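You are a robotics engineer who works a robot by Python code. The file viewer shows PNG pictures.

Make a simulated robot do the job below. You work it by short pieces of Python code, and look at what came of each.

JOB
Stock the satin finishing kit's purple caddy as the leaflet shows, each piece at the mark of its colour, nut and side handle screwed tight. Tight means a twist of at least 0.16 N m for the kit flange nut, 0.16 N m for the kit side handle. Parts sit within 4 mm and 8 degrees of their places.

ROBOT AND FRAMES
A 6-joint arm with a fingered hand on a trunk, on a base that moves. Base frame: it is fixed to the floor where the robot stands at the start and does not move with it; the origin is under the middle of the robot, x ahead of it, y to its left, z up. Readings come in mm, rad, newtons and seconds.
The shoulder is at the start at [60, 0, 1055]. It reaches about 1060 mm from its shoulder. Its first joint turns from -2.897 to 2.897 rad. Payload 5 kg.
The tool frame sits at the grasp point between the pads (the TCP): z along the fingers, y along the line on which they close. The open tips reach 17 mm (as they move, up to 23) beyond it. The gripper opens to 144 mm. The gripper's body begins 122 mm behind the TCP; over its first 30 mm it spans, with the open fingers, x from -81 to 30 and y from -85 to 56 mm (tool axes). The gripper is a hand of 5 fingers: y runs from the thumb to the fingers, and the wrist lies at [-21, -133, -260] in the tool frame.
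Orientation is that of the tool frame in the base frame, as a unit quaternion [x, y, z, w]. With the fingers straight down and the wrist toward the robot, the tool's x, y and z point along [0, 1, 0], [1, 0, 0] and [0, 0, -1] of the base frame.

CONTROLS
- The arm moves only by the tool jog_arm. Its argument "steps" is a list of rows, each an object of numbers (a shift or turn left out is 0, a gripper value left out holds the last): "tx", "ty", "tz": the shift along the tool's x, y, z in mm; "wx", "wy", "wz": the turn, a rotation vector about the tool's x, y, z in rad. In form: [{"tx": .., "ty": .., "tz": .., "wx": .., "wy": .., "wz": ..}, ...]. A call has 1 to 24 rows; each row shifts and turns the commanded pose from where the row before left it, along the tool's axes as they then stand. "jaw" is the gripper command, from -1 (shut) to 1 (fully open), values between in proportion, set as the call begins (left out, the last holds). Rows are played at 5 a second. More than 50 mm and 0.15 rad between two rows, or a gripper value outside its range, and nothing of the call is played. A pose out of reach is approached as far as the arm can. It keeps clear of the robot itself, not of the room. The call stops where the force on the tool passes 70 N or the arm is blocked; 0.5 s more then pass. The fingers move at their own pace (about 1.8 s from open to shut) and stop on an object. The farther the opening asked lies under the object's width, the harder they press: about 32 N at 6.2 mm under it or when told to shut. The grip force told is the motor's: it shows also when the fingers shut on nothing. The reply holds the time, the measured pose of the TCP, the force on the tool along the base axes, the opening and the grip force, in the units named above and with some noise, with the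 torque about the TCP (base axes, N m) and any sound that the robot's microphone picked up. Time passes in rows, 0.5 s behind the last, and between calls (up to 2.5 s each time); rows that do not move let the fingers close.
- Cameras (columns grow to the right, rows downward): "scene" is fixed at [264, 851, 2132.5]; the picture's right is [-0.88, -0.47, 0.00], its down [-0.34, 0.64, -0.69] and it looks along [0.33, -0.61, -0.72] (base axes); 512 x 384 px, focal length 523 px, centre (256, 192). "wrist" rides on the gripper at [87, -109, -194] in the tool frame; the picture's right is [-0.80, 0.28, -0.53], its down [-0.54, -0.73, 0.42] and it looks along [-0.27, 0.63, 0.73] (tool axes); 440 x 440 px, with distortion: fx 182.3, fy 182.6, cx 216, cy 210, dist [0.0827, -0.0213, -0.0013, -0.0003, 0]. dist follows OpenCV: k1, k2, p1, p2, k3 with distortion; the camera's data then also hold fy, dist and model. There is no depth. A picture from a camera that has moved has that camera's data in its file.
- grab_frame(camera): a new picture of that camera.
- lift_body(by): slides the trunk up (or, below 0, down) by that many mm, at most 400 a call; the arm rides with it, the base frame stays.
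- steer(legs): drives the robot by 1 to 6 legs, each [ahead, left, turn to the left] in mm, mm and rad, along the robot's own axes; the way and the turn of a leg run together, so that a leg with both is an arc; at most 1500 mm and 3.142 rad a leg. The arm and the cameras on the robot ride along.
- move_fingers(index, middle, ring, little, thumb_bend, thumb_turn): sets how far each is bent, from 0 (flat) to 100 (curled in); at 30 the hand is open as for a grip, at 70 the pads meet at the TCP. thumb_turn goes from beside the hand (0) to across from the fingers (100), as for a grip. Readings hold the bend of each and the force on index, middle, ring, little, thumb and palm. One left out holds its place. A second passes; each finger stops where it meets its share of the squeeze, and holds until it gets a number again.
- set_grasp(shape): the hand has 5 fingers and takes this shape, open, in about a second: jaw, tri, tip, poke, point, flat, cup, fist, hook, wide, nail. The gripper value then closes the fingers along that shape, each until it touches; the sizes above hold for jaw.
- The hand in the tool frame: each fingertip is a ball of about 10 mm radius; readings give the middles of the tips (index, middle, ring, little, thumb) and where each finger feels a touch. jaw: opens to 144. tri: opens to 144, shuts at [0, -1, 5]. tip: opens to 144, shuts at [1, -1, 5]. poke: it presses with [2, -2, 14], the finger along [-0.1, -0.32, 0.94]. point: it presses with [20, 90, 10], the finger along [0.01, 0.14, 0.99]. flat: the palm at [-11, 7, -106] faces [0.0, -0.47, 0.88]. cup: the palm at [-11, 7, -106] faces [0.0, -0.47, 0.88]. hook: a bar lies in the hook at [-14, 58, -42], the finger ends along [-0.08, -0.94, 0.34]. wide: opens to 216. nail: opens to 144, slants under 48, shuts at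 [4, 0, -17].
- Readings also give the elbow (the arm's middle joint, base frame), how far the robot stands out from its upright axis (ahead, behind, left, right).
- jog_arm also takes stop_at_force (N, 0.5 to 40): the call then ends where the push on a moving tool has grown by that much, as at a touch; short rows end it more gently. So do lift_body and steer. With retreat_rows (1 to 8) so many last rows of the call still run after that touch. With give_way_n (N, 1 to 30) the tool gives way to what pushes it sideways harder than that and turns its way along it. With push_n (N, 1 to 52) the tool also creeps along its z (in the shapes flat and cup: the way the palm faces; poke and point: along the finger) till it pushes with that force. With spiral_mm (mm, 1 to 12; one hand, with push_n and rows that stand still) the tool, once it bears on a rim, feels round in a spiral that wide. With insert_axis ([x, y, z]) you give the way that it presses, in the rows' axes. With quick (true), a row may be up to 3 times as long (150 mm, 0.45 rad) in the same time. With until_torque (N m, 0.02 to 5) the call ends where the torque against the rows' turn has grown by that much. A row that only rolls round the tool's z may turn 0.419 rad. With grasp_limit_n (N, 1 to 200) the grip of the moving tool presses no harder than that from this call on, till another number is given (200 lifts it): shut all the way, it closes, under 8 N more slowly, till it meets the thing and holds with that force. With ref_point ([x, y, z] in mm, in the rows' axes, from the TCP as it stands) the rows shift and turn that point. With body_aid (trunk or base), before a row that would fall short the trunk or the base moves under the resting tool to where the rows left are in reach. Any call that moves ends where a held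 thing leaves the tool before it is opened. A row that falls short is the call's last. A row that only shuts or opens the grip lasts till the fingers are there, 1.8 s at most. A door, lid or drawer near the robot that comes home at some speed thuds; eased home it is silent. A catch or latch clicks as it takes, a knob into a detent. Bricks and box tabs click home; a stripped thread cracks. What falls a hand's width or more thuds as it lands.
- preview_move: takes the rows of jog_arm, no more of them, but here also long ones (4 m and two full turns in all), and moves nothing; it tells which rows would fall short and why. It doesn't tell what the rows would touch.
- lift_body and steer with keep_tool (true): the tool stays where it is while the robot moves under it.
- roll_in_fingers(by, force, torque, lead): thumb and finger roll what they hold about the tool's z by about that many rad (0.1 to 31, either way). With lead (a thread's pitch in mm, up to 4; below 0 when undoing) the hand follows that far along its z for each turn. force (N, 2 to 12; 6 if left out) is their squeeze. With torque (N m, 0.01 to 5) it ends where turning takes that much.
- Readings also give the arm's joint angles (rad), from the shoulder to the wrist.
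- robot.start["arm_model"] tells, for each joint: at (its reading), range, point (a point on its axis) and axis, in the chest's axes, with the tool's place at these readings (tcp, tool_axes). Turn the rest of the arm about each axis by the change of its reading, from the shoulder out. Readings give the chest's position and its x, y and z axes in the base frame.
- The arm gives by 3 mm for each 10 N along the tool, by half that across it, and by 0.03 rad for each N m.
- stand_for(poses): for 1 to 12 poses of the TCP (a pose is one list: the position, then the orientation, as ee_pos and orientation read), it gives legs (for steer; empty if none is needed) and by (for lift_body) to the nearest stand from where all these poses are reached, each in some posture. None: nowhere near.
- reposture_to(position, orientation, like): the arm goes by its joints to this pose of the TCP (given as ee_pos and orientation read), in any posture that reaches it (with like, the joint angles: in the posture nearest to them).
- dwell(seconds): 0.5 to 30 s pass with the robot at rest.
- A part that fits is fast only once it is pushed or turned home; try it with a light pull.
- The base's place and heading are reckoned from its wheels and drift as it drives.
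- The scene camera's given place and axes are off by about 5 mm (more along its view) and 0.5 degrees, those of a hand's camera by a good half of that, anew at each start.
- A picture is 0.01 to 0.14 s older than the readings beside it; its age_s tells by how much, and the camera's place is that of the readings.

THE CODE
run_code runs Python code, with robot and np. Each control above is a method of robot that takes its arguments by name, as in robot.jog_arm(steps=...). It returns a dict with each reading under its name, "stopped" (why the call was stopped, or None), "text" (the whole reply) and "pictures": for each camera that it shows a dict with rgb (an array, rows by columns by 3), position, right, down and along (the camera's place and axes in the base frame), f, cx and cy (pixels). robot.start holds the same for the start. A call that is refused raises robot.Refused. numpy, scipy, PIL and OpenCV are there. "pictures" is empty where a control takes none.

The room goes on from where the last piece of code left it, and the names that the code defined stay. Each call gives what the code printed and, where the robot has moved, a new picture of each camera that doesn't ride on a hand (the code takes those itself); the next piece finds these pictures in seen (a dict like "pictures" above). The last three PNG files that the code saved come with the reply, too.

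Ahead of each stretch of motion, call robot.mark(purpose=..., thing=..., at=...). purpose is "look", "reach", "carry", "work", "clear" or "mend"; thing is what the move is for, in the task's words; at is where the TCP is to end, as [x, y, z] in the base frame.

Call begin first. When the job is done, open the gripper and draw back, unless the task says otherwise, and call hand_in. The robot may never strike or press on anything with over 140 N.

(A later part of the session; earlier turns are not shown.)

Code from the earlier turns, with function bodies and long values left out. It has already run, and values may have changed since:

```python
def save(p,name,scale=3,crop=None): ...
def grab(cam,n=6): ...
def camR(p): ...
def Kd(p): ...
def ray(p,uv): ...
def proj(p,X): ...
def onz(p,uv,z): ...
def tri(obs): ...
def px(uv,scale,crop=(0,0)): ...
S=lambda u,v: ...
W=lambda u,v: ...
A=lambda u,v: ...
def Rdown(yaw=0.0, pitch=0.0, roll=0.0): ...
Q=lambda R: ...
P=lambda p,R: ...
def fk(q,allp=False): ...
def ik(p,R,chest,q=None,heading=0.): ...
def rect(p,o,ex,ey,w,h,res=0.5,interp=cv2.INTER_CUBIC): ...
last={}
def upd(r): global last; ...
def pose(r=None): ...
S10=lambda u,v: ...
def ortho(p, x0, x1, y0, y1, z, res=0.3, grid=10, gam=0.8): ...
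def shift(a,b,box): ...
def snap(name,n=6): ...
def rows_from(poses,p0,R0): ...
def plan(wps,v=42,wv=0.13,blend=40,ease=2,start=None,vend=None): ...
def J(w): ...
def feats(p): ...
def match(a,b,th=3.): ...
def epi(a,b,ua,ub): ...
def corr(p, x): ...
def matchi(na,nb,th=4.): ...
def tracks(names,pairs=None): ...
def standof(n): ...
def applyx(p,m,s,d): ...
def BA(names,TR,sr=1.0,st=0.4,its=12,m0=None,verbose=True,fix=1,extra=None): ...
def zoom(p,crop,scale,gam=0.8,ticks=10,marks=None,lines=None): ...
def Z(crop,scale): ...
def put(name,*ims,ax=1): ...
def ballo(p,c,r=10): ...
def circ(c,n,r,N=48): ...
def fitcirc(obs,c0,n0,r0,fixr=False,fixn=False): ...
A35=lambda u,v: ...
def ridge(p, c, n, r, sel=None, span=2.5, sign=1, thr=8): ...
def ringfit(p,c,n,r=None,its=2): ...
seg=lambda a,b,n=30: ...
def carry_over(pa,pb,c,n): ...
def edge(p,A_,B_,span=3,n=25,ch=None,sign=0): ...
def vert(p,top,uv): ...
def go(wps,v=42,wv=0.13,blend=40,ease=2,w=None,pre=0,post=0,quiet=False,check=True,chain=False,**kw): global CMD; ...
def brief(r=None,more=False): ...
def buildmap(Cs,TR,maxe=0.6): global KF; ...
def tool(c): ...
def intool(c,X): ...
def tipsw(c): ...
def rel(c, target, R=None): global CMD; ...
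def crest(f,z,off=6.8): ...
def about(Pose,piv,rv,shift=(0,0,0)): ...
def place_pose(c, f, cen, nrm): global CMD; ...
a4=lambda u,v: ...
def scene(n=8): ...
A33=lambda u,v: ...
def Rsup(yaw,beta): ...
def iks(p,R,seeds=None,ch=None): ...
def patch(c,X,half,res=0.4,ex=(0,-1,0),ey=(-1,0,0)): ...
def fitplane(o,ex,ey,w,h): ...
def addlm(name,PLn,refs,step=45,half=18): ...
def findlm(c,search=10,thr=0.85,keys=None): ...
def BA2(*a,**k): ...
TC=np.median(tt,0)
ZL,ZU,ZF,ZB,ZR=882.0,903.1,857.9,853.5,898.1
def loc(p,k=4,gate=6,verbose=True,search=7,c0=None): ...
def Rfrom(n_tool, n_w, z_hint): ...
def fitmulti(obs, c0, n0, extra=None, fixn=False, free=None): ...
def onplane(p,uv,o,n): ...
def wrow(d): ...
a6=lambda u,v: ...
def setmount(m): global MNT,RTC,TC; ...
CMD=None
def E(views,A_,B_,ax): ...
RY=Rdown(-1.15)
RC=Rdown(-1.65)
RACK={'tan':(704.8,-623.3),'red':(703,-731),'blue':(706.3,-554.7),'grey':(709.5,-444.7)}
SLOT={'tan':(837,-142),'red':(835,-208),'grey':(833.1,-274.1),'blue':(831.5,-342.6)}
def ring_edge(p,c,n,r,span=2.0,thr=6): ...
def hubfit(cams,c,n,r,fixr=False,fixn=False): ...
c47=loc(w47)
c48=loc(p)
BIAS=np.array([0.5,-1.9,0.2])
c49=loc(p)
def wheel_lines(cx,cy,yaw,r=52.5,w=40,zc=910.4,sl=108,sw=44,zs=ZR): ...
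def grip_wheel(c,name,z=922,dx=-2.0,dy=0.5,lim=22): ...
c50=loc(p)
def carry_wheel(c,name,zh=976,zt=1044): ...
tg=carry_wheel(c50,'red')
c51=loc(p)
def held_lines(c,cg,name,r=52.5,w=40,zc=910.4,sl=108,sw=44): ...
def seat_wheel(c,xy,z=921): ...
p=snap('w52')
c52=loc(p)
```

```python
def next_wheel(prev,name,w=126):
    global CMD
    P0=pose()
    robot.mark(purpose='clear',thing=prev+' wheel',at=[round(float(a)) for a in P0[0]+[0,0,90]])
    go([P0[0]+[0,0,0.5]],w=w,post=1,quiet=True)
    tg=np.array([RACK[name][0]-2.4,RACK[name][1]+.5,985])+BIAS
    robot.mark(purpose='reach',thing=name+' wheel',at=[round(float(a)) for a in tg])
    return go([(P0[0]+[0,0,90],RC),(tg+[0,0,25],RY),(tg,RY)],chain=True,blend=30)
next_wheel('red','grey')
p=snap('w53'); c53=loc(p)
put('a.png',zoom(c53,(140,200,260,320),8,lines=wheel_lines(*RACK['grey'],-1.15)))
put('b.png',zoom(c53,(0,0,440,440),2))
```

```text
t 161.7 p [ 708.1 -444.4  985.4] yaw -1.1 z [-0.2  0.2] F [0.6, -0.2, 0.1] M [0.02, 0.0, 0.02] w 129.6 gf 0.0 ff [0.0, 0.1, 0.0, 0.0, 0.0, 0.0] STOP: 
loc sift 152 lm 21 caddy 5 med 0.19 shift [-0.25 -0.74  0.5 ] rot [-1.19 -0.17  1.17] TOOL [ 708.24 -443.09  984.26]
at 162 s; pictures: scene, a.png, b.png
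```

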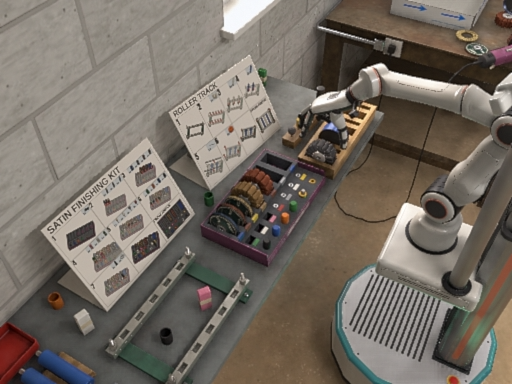

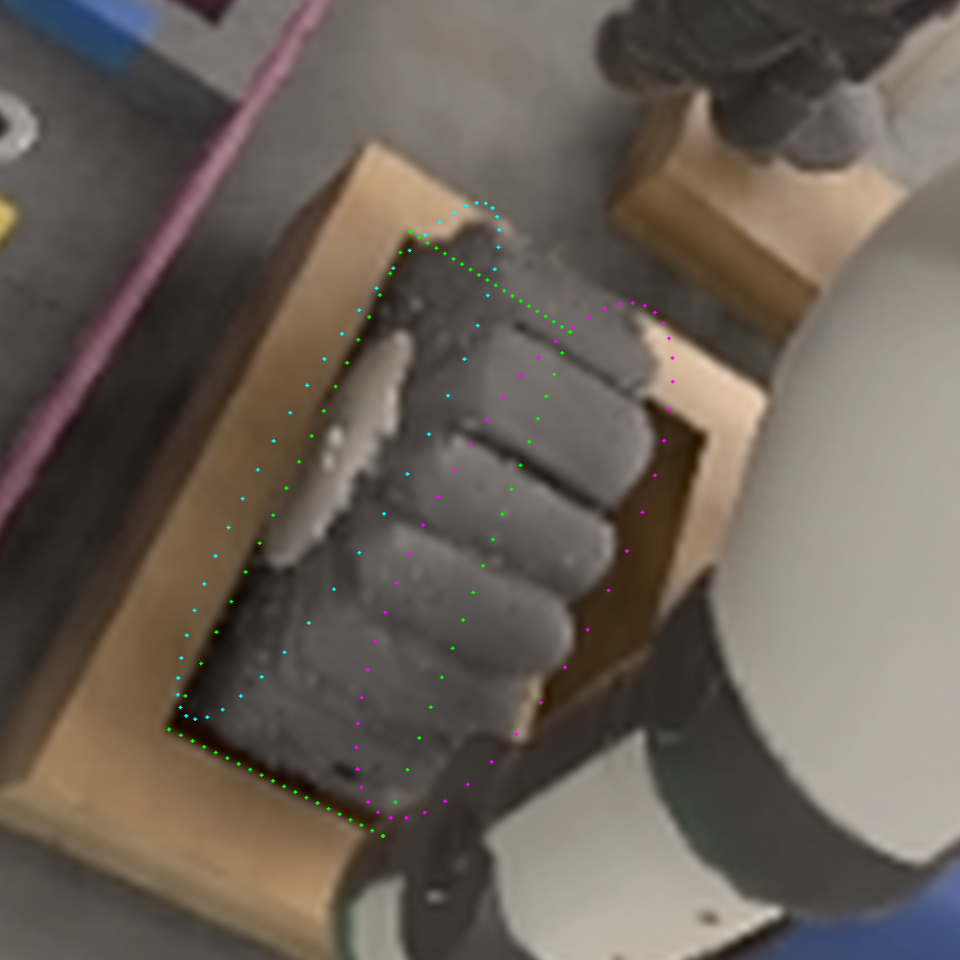

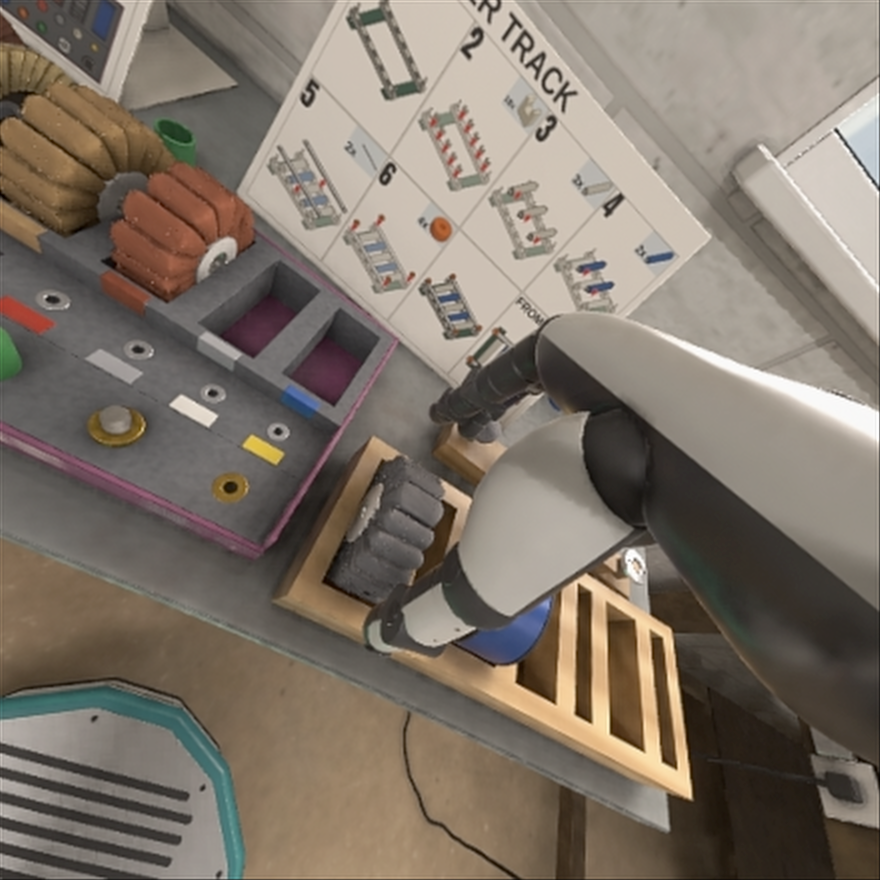

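```python
T=grip_wheel(c53,'grey',dx=-2.8)
p=snap('w54'); c54=loc(p)
ok=last['finger_force']>18 and 100<last['grip_width']<113
if ok:
    tg=carry_wheel(c54,'grey',zt=998); print(tg)
    p=snap('w55'); c55=loc(p)
    brief(more=True)
    put('a.png',zoom(c55,(140,180,280,340),6,lines=held_lines(c55,c54,'grey')))
```

```text
t 164.9 p [ 707.  -445.6  923.2] yaw -1.0 z [-0.1 -0.2] F [-0.1, 0.5, 0.7] M [0.02, 0.07, 0.03] w 109.3 gf 22.4 ff [6.8, 11.9, 0.0, 0.0, 19.0, 0.0] STOP: 
    {'mean force': [-0.33, -0.04, 0.32], 'touch': [[11.9, 51.9, -9.0], [-11.8, 55.0, 6.2], None, None, [1.1, -50.0, 6.3]]}
   tips [[11.1, 65.8, 8.5], [-12.0, 61.9, 5.8], [-35.1, -9.5, -86.2], [-50.7, -9.7, -94.4], [0.7, -58.1, 5.1]] bend [36.0, 41.0, 98.0, 99.0, 43.0, 99.0] q [0.229, -0.363, 0.0, 2.314, 0.061, 0.661, -0.539] base [215.0, -394.9, -0.001] chest [216.2, -394.2, 955.5]
loc sift 144 lm 21 caddy 6 med 0.17 shift [0.43 0.85 0.45] rot [-0.84 -0.41 -0.72] TOOL [ 706.28 -444.07  922.59]
t 168.1 p [ 830.9 -275.3  973.4] yaw -1.6 z [-0.5  0. ] F [-0.6, 0.0, -0.7] M [0.01, -0.02, -0.02] w 108.6 gf 21.6 ff [5.9, 12.6, 0.0, 0.0, 17.7, 0.0] STOP: 
    {'touch': [[12.0, 50.9, -8.8], [-12.0, 54.8, 5.7], None, None, [1.2, -49.6, 6.7]]}
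[ 829.58 -273.47  922.59]
loc sift 241 lm 26 caddy 9 med 0.21 shift [ 0.64 -0.34 -0.83] rot [ 0.87 -1.46  0.63] TOOL [ 831.18 -272.18  973.55]
t 168.1 p [ 830.9 -275.3  973.4] yaw -1.6 z [-0.5  0. ] F [-0.6, 0.0, -0.7] M [0.01, -0.02, -0.02] w 108.6 gf 21.6 ff [5.9, 12.6, 0.0, 0.0, 17.7, 0.0] STOP: 
    {'touch': [[12.0, 50.9, -8.8], [-12.0, 54.8, 5.7], None, None, [1.2, -49.6, 6.7]]}
   tips [[12.0, 65.1, 8.3], [-13.0, 61.7, 4.9], [-36.6, -5.7, -92.9], [-51.7, -6.8, -100.2], [0.7, -58.1, 5.1]] bend [36.0, 41.0, 100.0, 100.0, 44.0, 99.0] q [-0.237, -0.028, 0.0, 1.876, -0.454, 0.796, 0.197] base [215.0, -394.9, -0.001] chest [215.1, -392.9, 954.4]
at 168 s; pictures: scene, a.png
```

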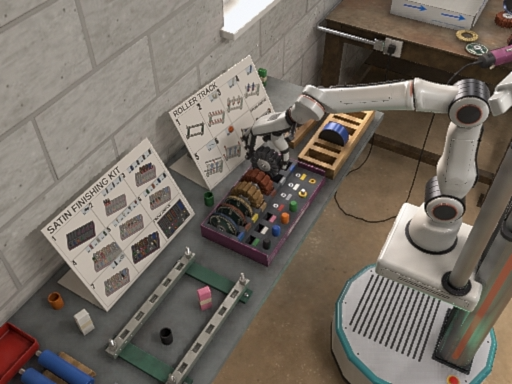

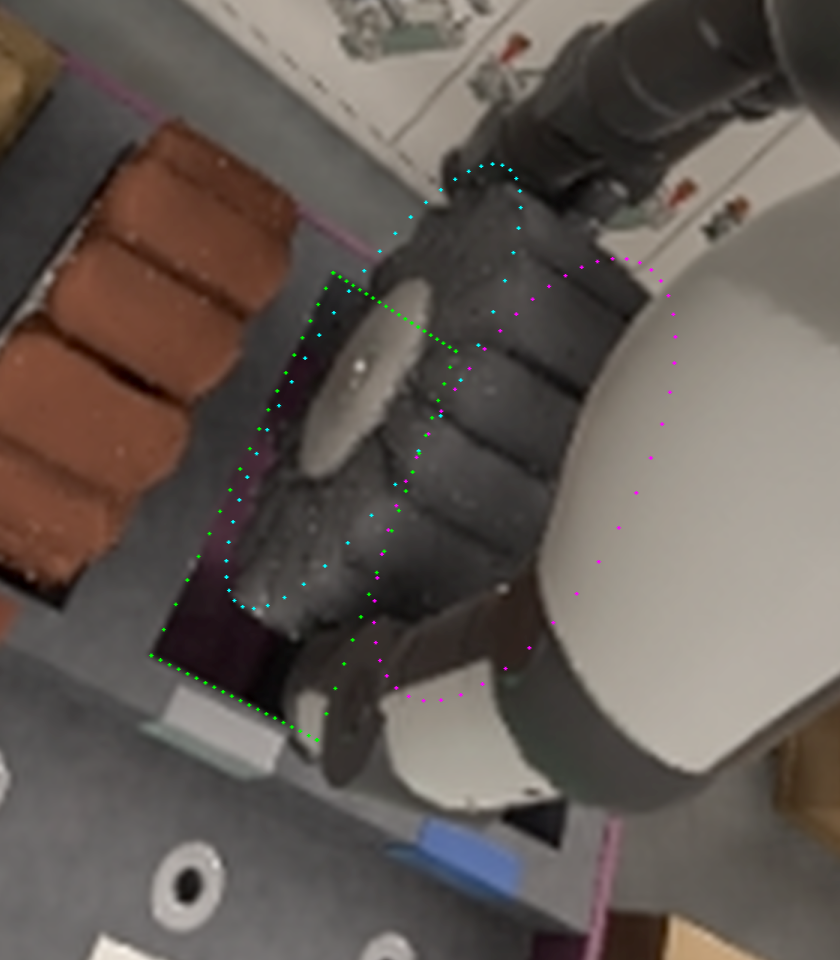

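```python
r=seat_wheel(c55,(830.8,-273.4))
p=snap('w56'); c56=loc(p)
put('a.png',zoom(c56,(100,150,340,390),4))
if tool(c56)[0][2]<924.5:
    next_wheel('grey','blue',w=122)
    p=snap('w57'); c57=loc(p)
    put('b.png',zoom(c57,(140,200,260,320),8,lines=wheel_lines(*RACK['blue'],-1.15,r=50,w=46,zc=907.9,sl=103,sw=49)))
    put('c.png',zoom(c57,(0,0,440,440),2))
```

```text
t 169.3 p [ 830.6 -275.6  970.2] yaw -1.8 z [-0.2  0. ] F [-0.7, -0.3, 0.6] M [0.01, -0.04, 0.01] w 107.7 gf 22.3 ff [4.6, 13.1, 0.0, 0.0, 17.0, 0.0] STOP: stopped in row 2: the force on the tool changed by as much as was asked; the commanded pos
    {'touch': [[13.3, 51.8, -8.9], [-12.9, 55.5, 5.4], None, None, [0.9, -49.6, 5.6]]}
loc sift 230 lm 25 caddy 9 med 0.17 shift [0.21 0.55 1.18] rot [ 0.77  1.35 -0.23] TOOL [ 831.45 -273.25  969.27]
at 169 s; pictures: scene, a.png
```

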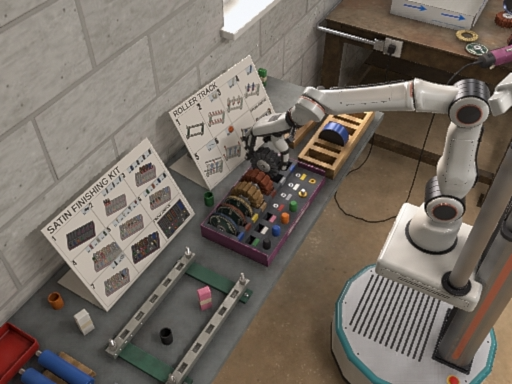

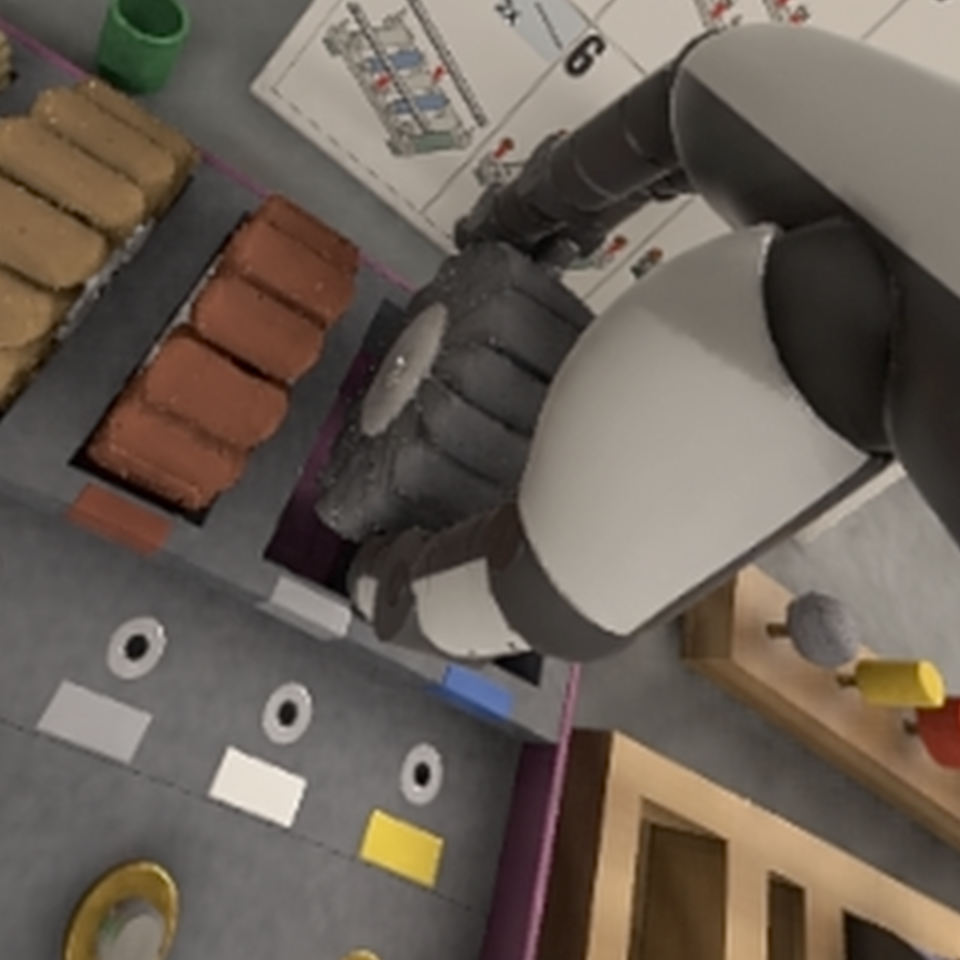

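```python
put('a.png',*[zoom(c,(180,215,225,270),7,gam=.6) for c in (c50,c51,c54)])
put('b.png',*[zoom(c,(180,215,225,270),7,gam=.6) for c in (c47,c55,c56)])
```

```text
at 169 s; pictures: a.png, b.png
```

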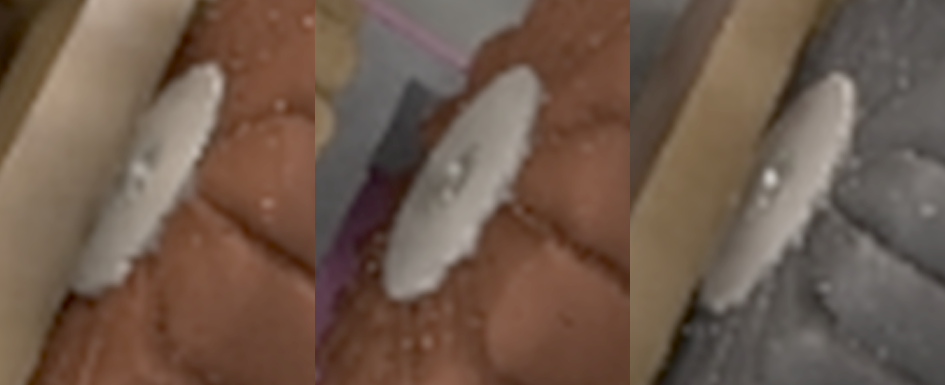

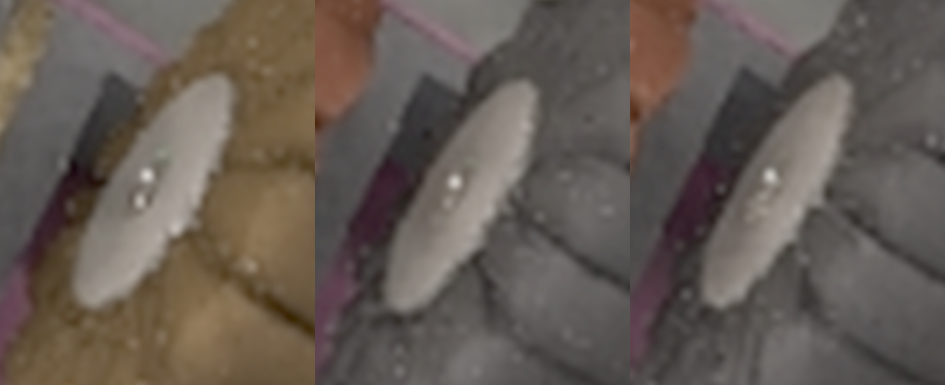

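```python
for nm,c in (('tan',c47),('red',c51),('grey',c55),('grey',c56)):
    pe,Re=tool(c)
    f=hubfit([c],pe+Re@np.array([18,3,12.]),Re[:,0],20.,fixr=True)
    print(nm,intool(c,f[0]),f[1]@Re,np.degrees(f[1]@Re),f[2],f[3],'world',f[0],np.degrees(f[1]))
put('a.png',zoom(c56,(140,180,280,340),6,lines=[circ(f[0],f[1],f[2]),wheel_lines(*SLOT['grey'],-1.65,zs=ZU)[2]]))
```

```text
tan [ 29.68 -15.35 -20.25] [ 1.   -0.01 -0.04] [57.24 -0.84 -2.31] 20.000003961804957 0.8835694774391516 world [ 818.83 -109.68  994.86] [ 0.62 57.24  2.34]
red [24.99 -7.31 -9.05] [ 1.   -0.01  0.08] [57.1  -0.36  4.72] 20.000020880903083 1.2594663443413945 world [ 827.63 -182.42  984.87] [ 1.39 57.08 -4.75]
grey [ 28.11 -12.57 -13.49] [ 1.   -0.03 -0.02] [57.27 -1.48 -1.04] 20.000003373069024 0.7943035458452432 world [ 819.44 -243.76  987.13] [ 0.03 57.29  1.07]
grey [ 29.9  -14.63 -17.75] [ 1.   -0.01 -0.  ] [57.29 -0.65 -0.01] 20.000003673835984 0.8482097812397408 world [ 817.71 -242.94  987.04] [ 1.04 57.29  0.03]
at 169 s; pictures: a.png
```

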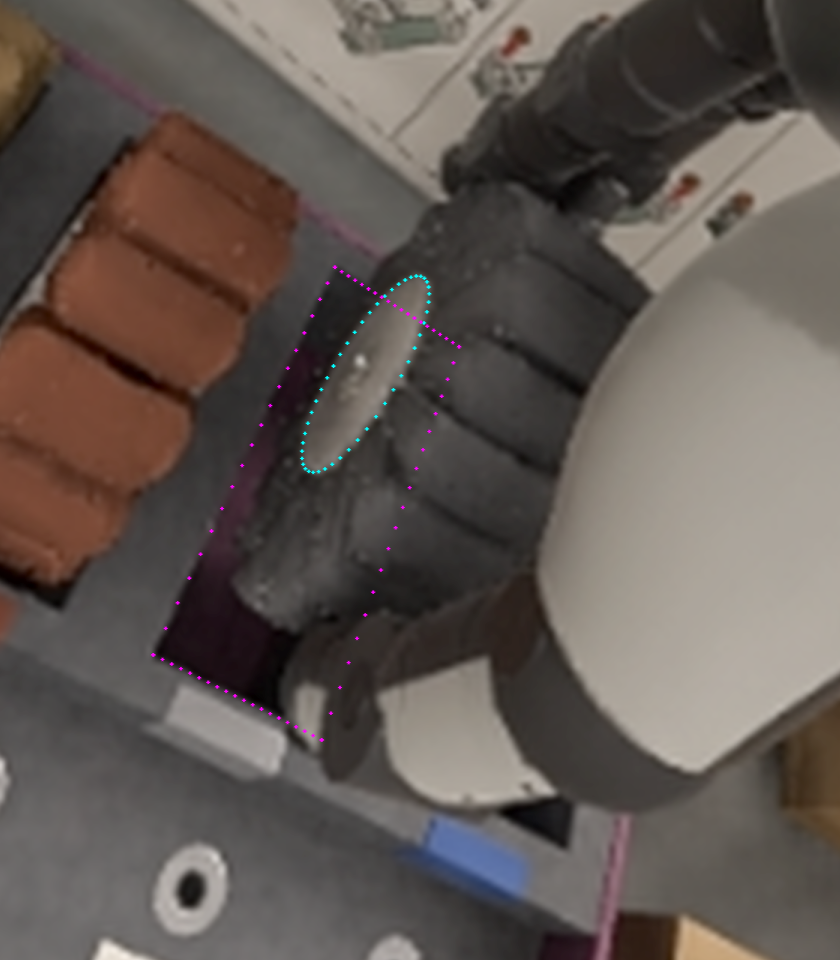

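```python
ims=[]
for nm,c in (('tan',c47),('red',c51),('grey',c55),('grey',c56)):
    pe,Re=tool(c)
    f=(pe+Re@np.array([19,3,12.]),Re[:,0],23.)
    for k in range(3): f=hubfit([c],f[0],f[1],23.,fixr=True)
    X=intool(c,f[0]); s=(12-TC[2])/(X[2]-TC[2]); X2=TC+(X-TC)*s
    print(nm,X2,'r',23*s,np.degrees(f[1]@Re),f[3],'world',pe+Re@X2,np.degrees(f[1]))
    ims.append(zoom(c,(180,215,225,270),7,gam=.6,lines=[circ(f[0],f[1],f[2])]))
put('a.png',*ims)
```

```text
tan [18.54  3.05 12.  ] r 23.843592291609387 [57.24 -0.77 -2.32] 0.6718311723249195 world [ 836.91 -121.26  962.59] [ 0.69 57.24  2.35]
red [20.34  3.55 12.  ] r 23.6992664093492 [57.26 -1.27 -1.65] 1.222435805280392 world [ 838.35 -187.42  963.82] [ 0.49 57.27  1.61]
grey [19.61  1.37 12.  ] r 23.312216092633495 [57.28 -1.13 -0.94] 0.678526630939154 world [ 832.99 -252.61  961.55] [ 0.38 57.29  0.97]
grey [19.82  2.15 12.  ] r 23.47743445040685 [57.29 -0.7   0.02] 0.8697637380503349 world [ 834.18 -253.5   957.28] [ 1.   57.29  0.  ]
at 169 s; pictures: a.png
```

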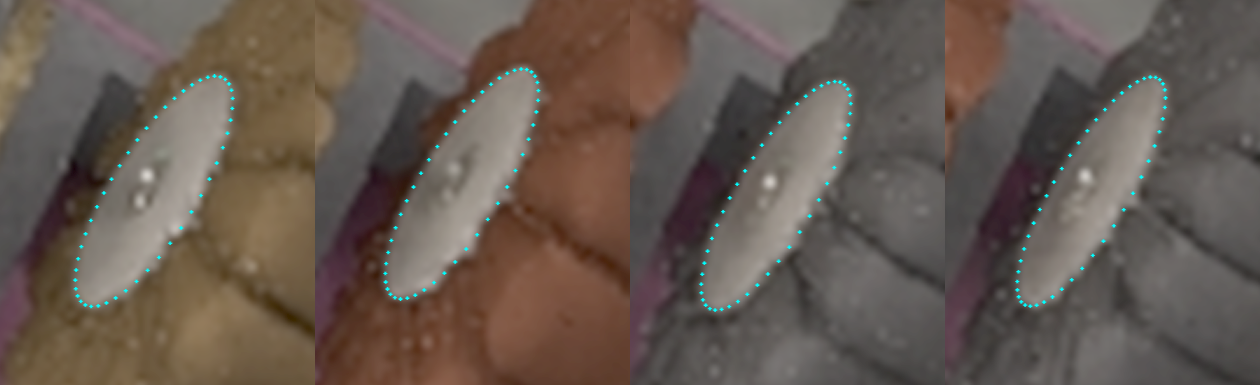

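```python
robot.mark(purpose='carry',thing='grey wheel',at=[831,-273,921])
CMD=None
T=rel(c56,(830.8,-271.3,921),RC)
T0=rel(c56,(830.8,-271.3,970.5),RC)
go([T0],v=5,ease=1,chain=True,quiet=True)
r=go([T],v=12,ease=1,chain=True,stop_at_force=6)
p=snap('w57'); c57=loc(p)
put('a.png',zoom(c57,(100,150,340,390),4))
```

```text
t 172.2 p [ 829.6 -274.1  924. ] yaw -1.8 z [0.  0.2] F [-0.9, -0.4, 3.7] M [0.09, -0.12, 0.07] w 108.0 gf 22.1 ff [7.2, 13.4, 0.1, 0.0, 18.2, 0.1] STOP: 
    {'touch': [[11.8, 50.0, -9.0], [-12.4, 55.8, 6.7], None, None, [-0.1, -48.8, 5.4]]}
loc sift 163 lm 20 caddy 8 med 0.2 shift [ 0.81 -0.1  -1.19] rot [-0.92  0.54  0.15] TOOL [ 830.31 -271.52  923.3 ]
at 172 s; pictures: scene, a.png
```

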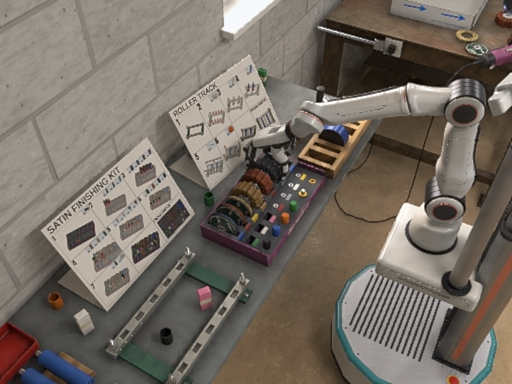

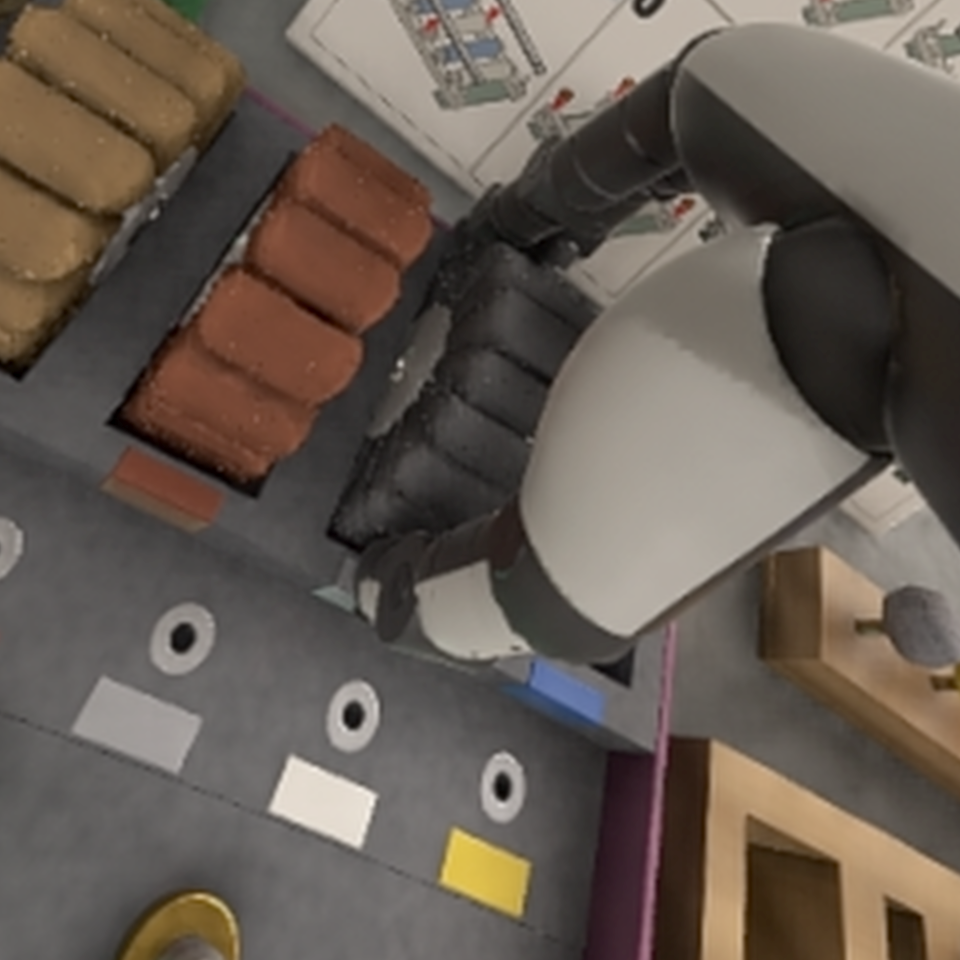

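```python
next_wheel('grey','blue',w=122)
p=snap('w58'); c58=loc(p)
put('b.png',zoom(c58,(140,200,260,320),8,lines=wheel_lines(*RACK['blue'],-1.15,r=50,w=46,zc=907.9,sl=103,sw=49)))
put('a.png',ortho(c53,770,900,-385,-235,ZU,res=0.17))
put('c.png',ortho(c48,770,900,-385,-235,ZU,res=0.17))
```

```text
t 177.8 p [ 705.5 -554.8  984.3] yaw -1.3 z [-0.2 -0.1] F [0.0, -0.5, -0.7] M [-0.04, 0.0, 0.0] w 121.9 gf 0.0 ff [0.1, 0.1, 0.0, 0.0, 0.1, 0.0] STOP: 
loc sift 223 lm 22 caddy 2 med 0.19 shift [ 0.23 -1.27  0.39] rot [ 0.24 -1.05  0.94] TOOL [ 705.23 -552.71  983.36]
at 178 s; pictures: scene, b.png, a.png, c.png
```

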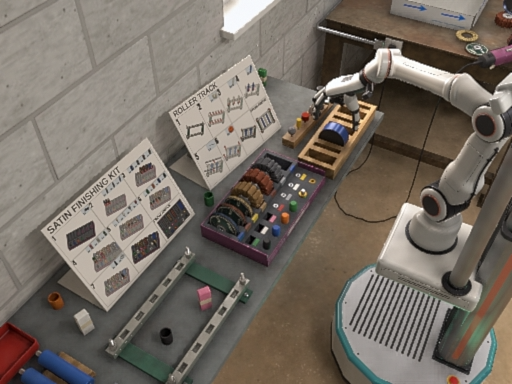

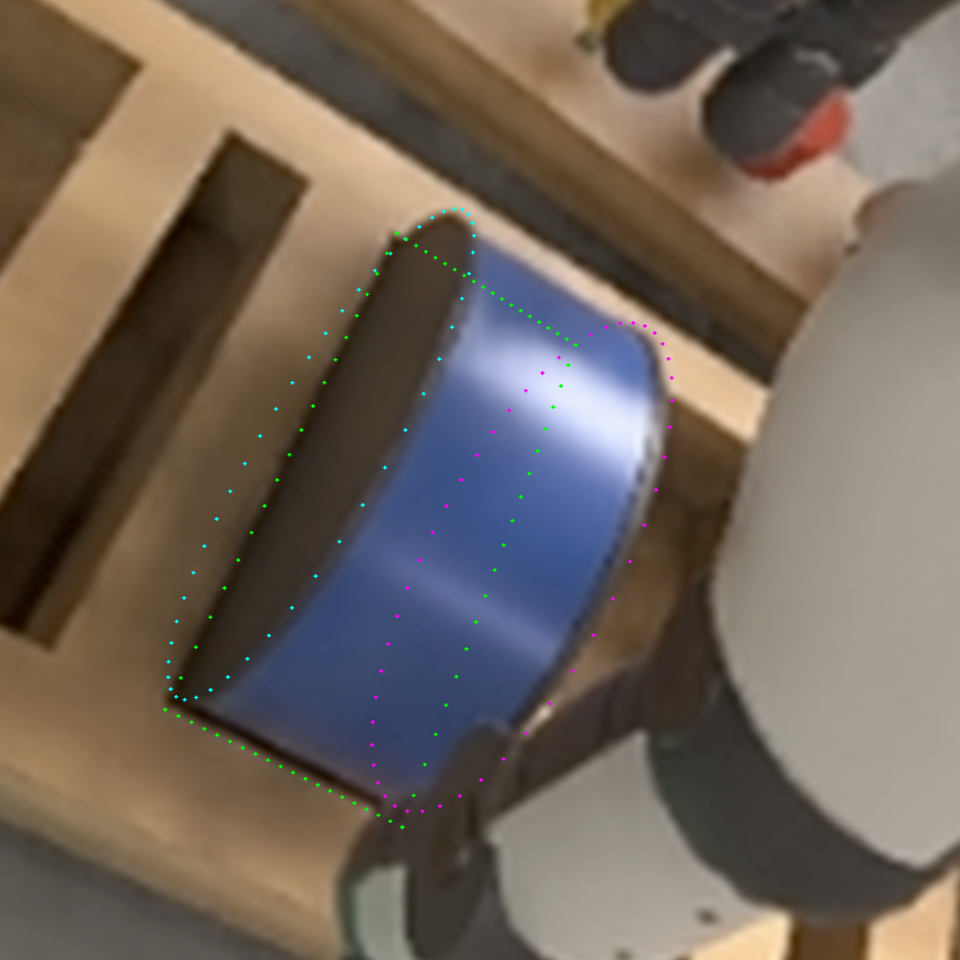

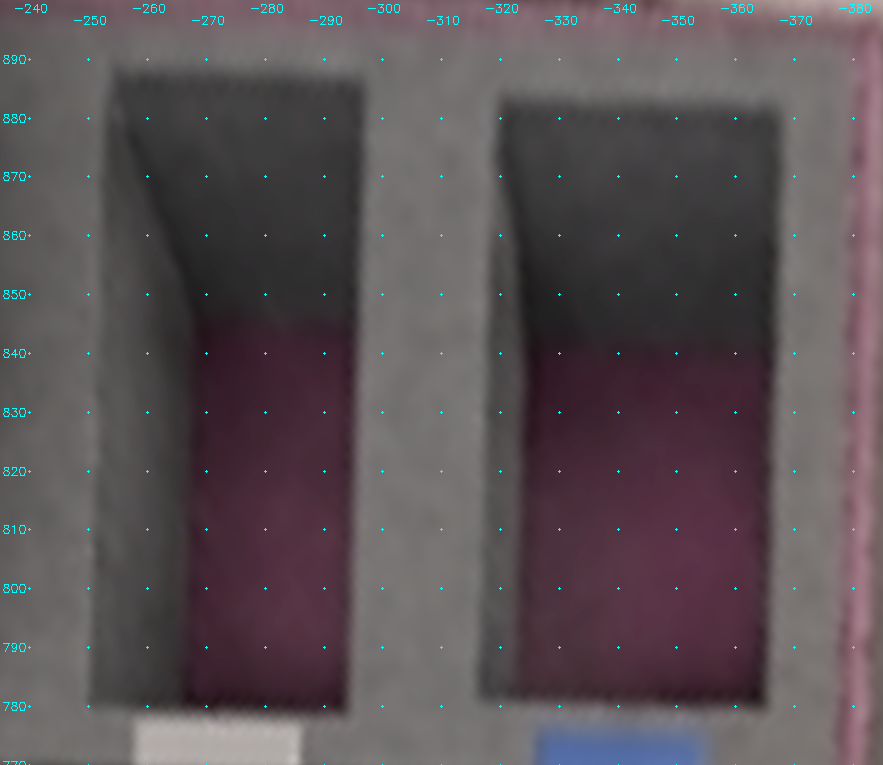

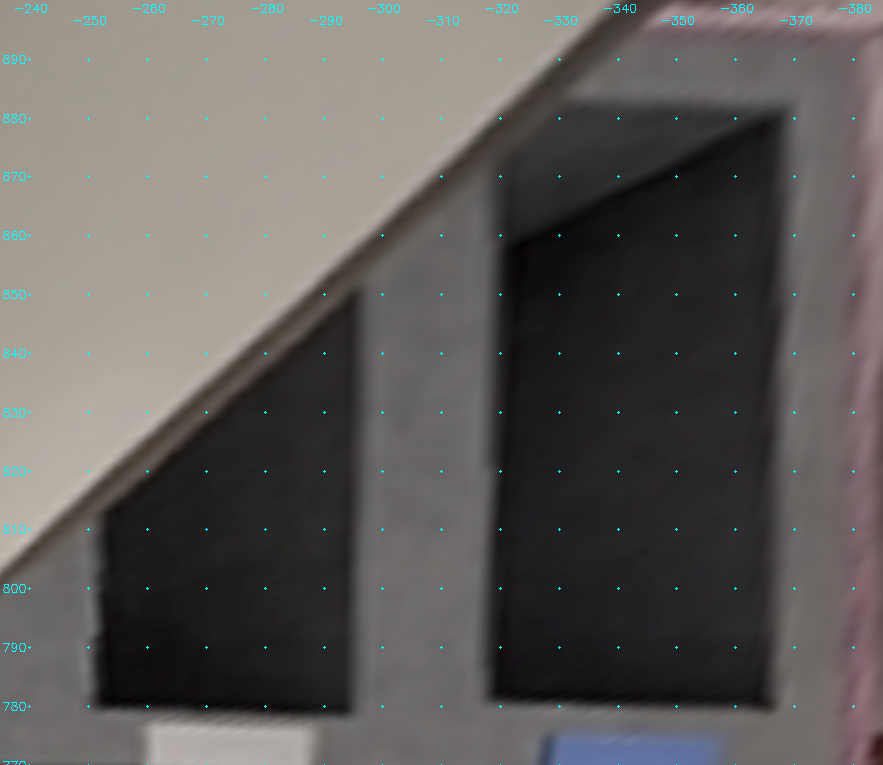

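```python
RACK['blue']=(706.6,-554.5); SLOT['blue']=(831.4,-342.4)
T=grip_wheel(c58,'blue',dx=-2.5,z=920.5)
p=snap('w59'); c59=loc(p)
ok=last['finger_force']>18 and 92<last['grip_width']<108
put('a.png',zoom(c59,(140,180,280,340),6,lines=wheel_lines(*RACK['blue'],-1.15,r=49.5,w=45,zc=907.4,sl=103,sw=49)))
if ok:
    tg=carry_wheel(c59,'blue',zt=1000,zh=974); print(tg)
    p=snap('w60'); c60=loc(p)
    brief(more=True)
    put('b.png',zoom(c60,(140,180,280,340),6,lines=held_lines(c60,c59,'blue',r=49.5,w=45,zc=907.4,sl=102,sw=48.6)))
```

```text
t 181.1 p [ 704.5 -555.2  920.7] yaw -0.8 z [-0.1  0.2] F [1.6, -0.1, 0.8] M [0.0, 0.03, 0.04] w 92.3 gf 21.7 ff [10.3, 10.9, 0.1, 0.0, 19.2, 0.1] STOP: 
    {'mean force': [0.48, -0.1, 0.03], 'touch': [[12.1, 49.4, 6.2], [-12.8, 49.3, 6.9], None, None, [-0.5, -49.9, 6.2]]}
   tips [[12.3, 56.3, 5.7], [-12.2, 55.6, 5.3], [-34.8, -10.3, -85.3], [-50.7, -10.5, -93.7], [0.8, -57.8, 4.2]] bend [44.0, 45.0, 98.0, 100.0, 44.0, 99.0] q [0.548, -0.237, 0.0, 2.217, 0.332, 0.764, -1.075] base [215.0, -394.9, -0.001] chest [215.9, -394.4, 955.8]
loc sift 257 lm 19 caddy 1 med 0.2 shift [-0.19  0.83 -0.61] rot [-2.03 -1.96 -0.11] TOOL [ 704.82 -553.85  921.04]
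t 184.8 p [ 829.5 -342.3  971.7] yaw -1.8 z [-0.2  0. ] F [0.2, 0.7, -1.6] M [-0.01, 0.01, -0.02] w 92.4 gf 22.3 ff [9.9, 10.7, 0.0, 0.1, 19.8, 0.0] STOP: 
    {'touch': [[11.9, 47.9, 6.3], [-11.9, 47.7, 5.6], None, None, [-0.3, -50.4, 5.2]]}
[ 829.32 -341.75  921.04]
loc sift 133 lm 19 caddy 7 med 0.21 shift [ 0.14 -0.33 -0.29] rot [ 0.64 -1.78  2.06] TOOL [ 830.17 -340.68  970.7 ]
t 184.8 p [ 829.5 -342.3  971.7] yaw -1.8 z [-0.2  0. ] F [0.2, 0.7, -1.6] M [-0.01, 0.01, -0.02] w 92.4 gf 22.3 ff [9.9, 10.7, 0.0, 0.1, 19.8, 0.0] STOP: 
    {'touch': [[11.9, 47.9, 6.3], [-11.9, 47.7, 5.6], None, None, [-0.3, -50.4, 5.2]]}
   tips [[12.3, 56.3, 5.7], [-11.6, 54.8, 4.8], [-35.8, -6.1, -91.9], [-53.2, -7.4, -99.8], [0.8, -57.8, 4.2]] bend [45.0, 45.0, 100.0, 100.0, 44.0, 99.0] q [-0.084, -0.063, 0.0, 1.92, -0.307, 0.749, -0.016] base [215.0, -394.9, -0.001] chest [216.3, -394.0, 955.8]
at 185 s; pictures: scene, a.png, b.png
```

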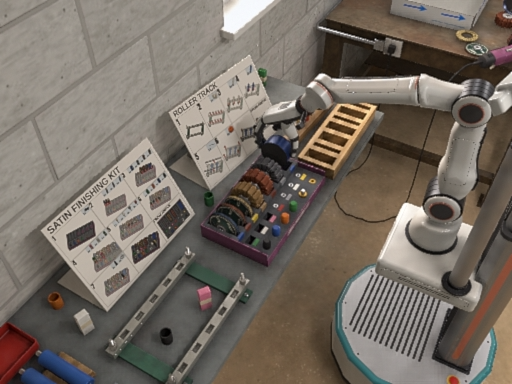

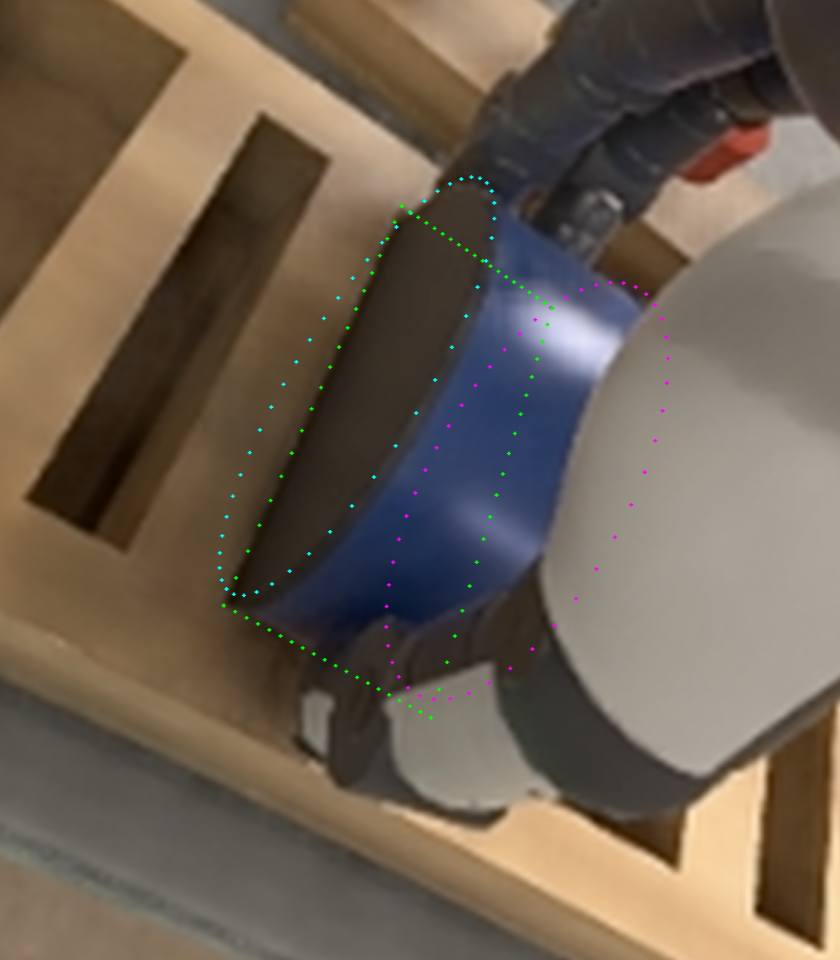

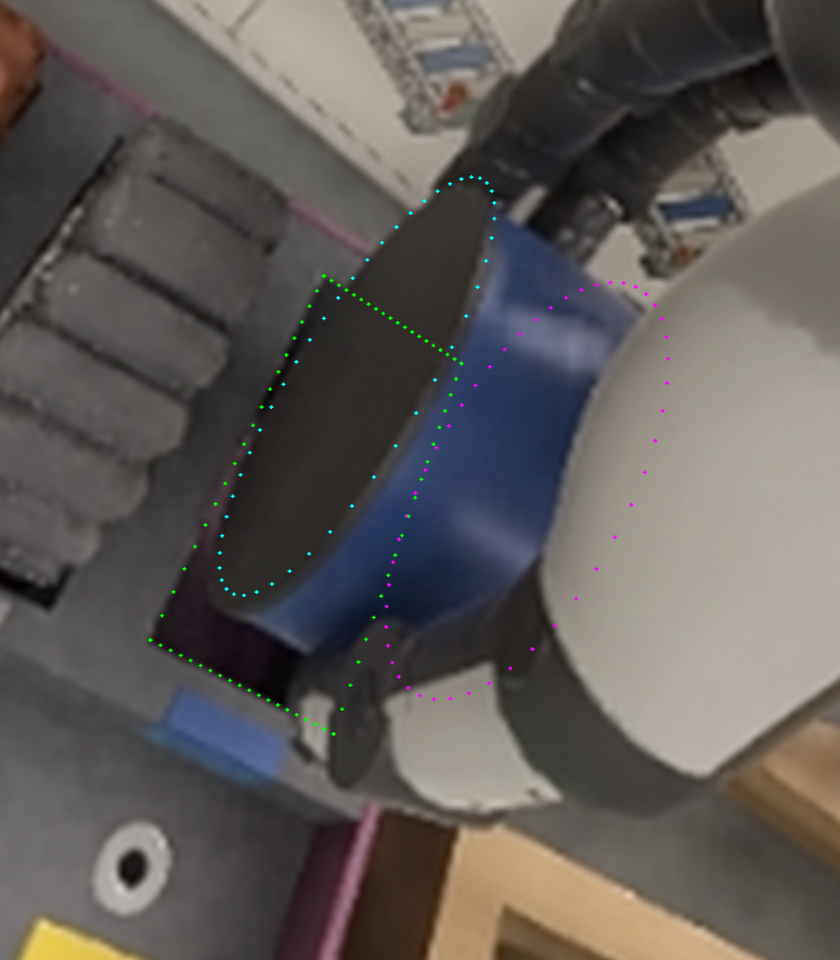

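```python
pe,Re=tool(c60)
g=c60['rgb'].astype(float)
im=zoom(c60,(165,200,235,290),11,gam=.55)
put('a.png',im)
print(pe)
```

```text
[ 830.17 -340.68  970.7 ]
at 185 s; pictures: a.png
```

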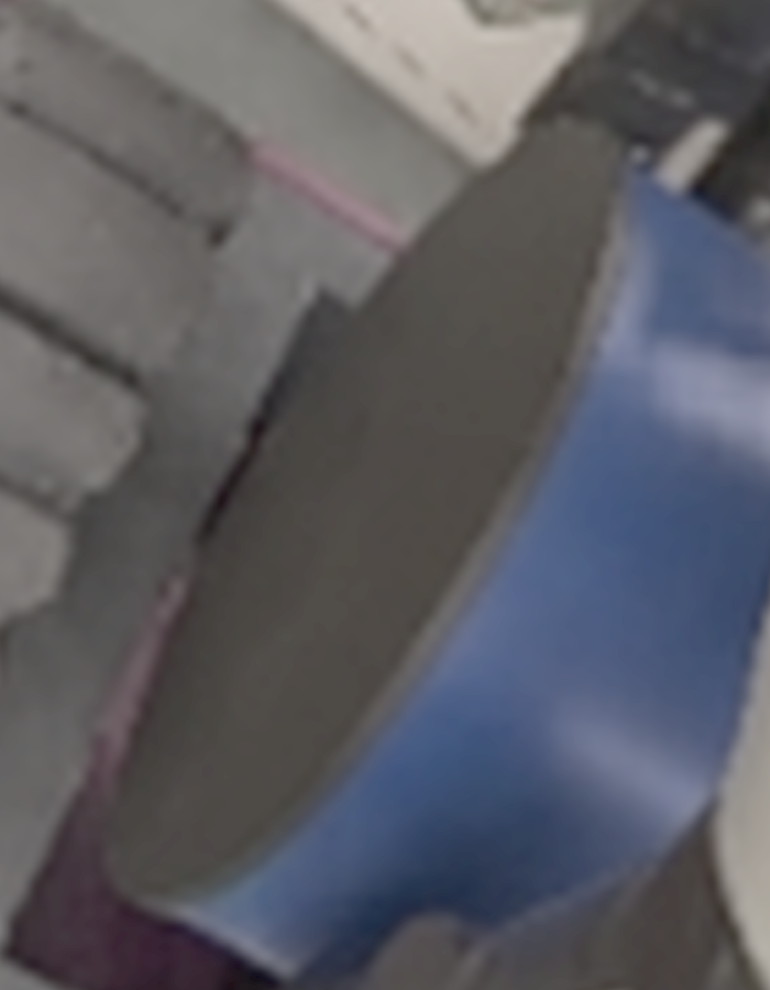

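```python
z=Z((165,200),11)
uv=[z(*a) for a in [(575,115),(525,135),(470,183),(410,248),(352,318),(270,432),(208,545),(160,650),(122,760),(108,850),(140,890),(230,855),(330,750),(420,635),(500,505),(560,380),(600,260),(613,180)]]
f=fitcirc([(c60,uv)],pe+Re@np.array([22,-1,14.]),Re[:,0],49.5,fixr=True)
print(f,intool(c60,f[0]),np.degrees(f[1]))
X=intool(c60,f[0]); s=(13.6-TC[2])/(X[2]-TC[2]); X2=TC+(X-TC)*s; print(X2,49.5*s,pe+Re@X2)
put('a.png',zoom(c60,(165,200,235,290),11,gam=.55,lines=[circ(f[0],f[1],f[2])]))
```

```text
(array([ 830.04, -318.16,  956.61]), array([ 0.04,  1.  , -0.01]), np.float64(49.49999999993249), np.float64(0.3208450308959683)) [22.52 -0.76 14.06] [ 2.11 57.25 -0.58]
[22.67 -1.02 13.6 ] 49.38746801904344 [ 829.79 -318.01  957.07]
at 185 s; pictures: a.png
```

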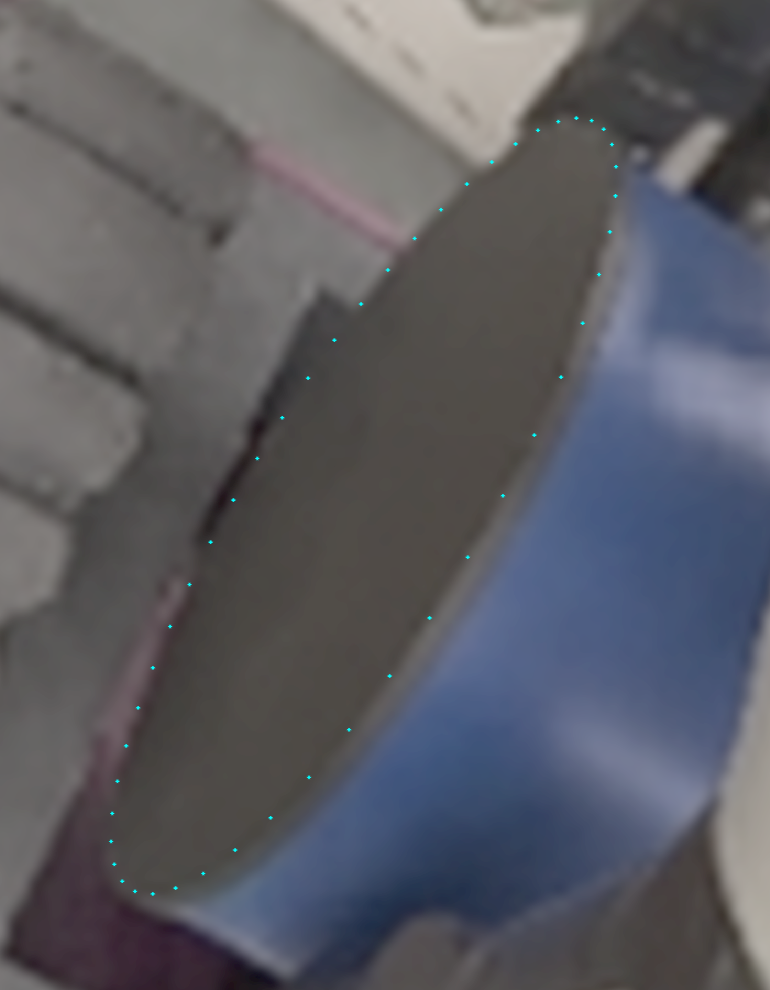

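```python
T=rel(c60,(832.4,-342.2,920),RC)
T1=(np.r_[T[0][:2],CMD[0][2]-2],T[1])
go([T1],v=5,ease=1,chain=True,quiet=True)
r=go([T],v=12,ease=1,chain=True,stop_at_force=6)
p=snap('w61'); c61=loc(p)
put('a.png',zoom(c61,(100,150,340,390),4))
```

```text
t 187.7 p [ 832.7 -344.5  923.6] yaw -1.6 z [ 0.1 -0.1] F [-0.7, 1.4, 0.7] M [-0.02, -0.13, 0.04] w 92.3 gf 21.5 ff [9.8, 13.6, 0.0, 0.1, 19.9, 0.0] STOP: 
    {'touch': [[13.3, 47.7, 6.3], [-12.7, 49.9, 7.9], None, None, [-0.7, -50.1, 5.8]]}
loc sift 76 lm 15 caddy 6 med 0.15 shift [ 1.27 -0.28  0.1 ] rot [ 1.85 -1.99  2.28] TOOL [ 832.22 -342.03  922.49]
at 188 s; pictures: scene, a.png
```

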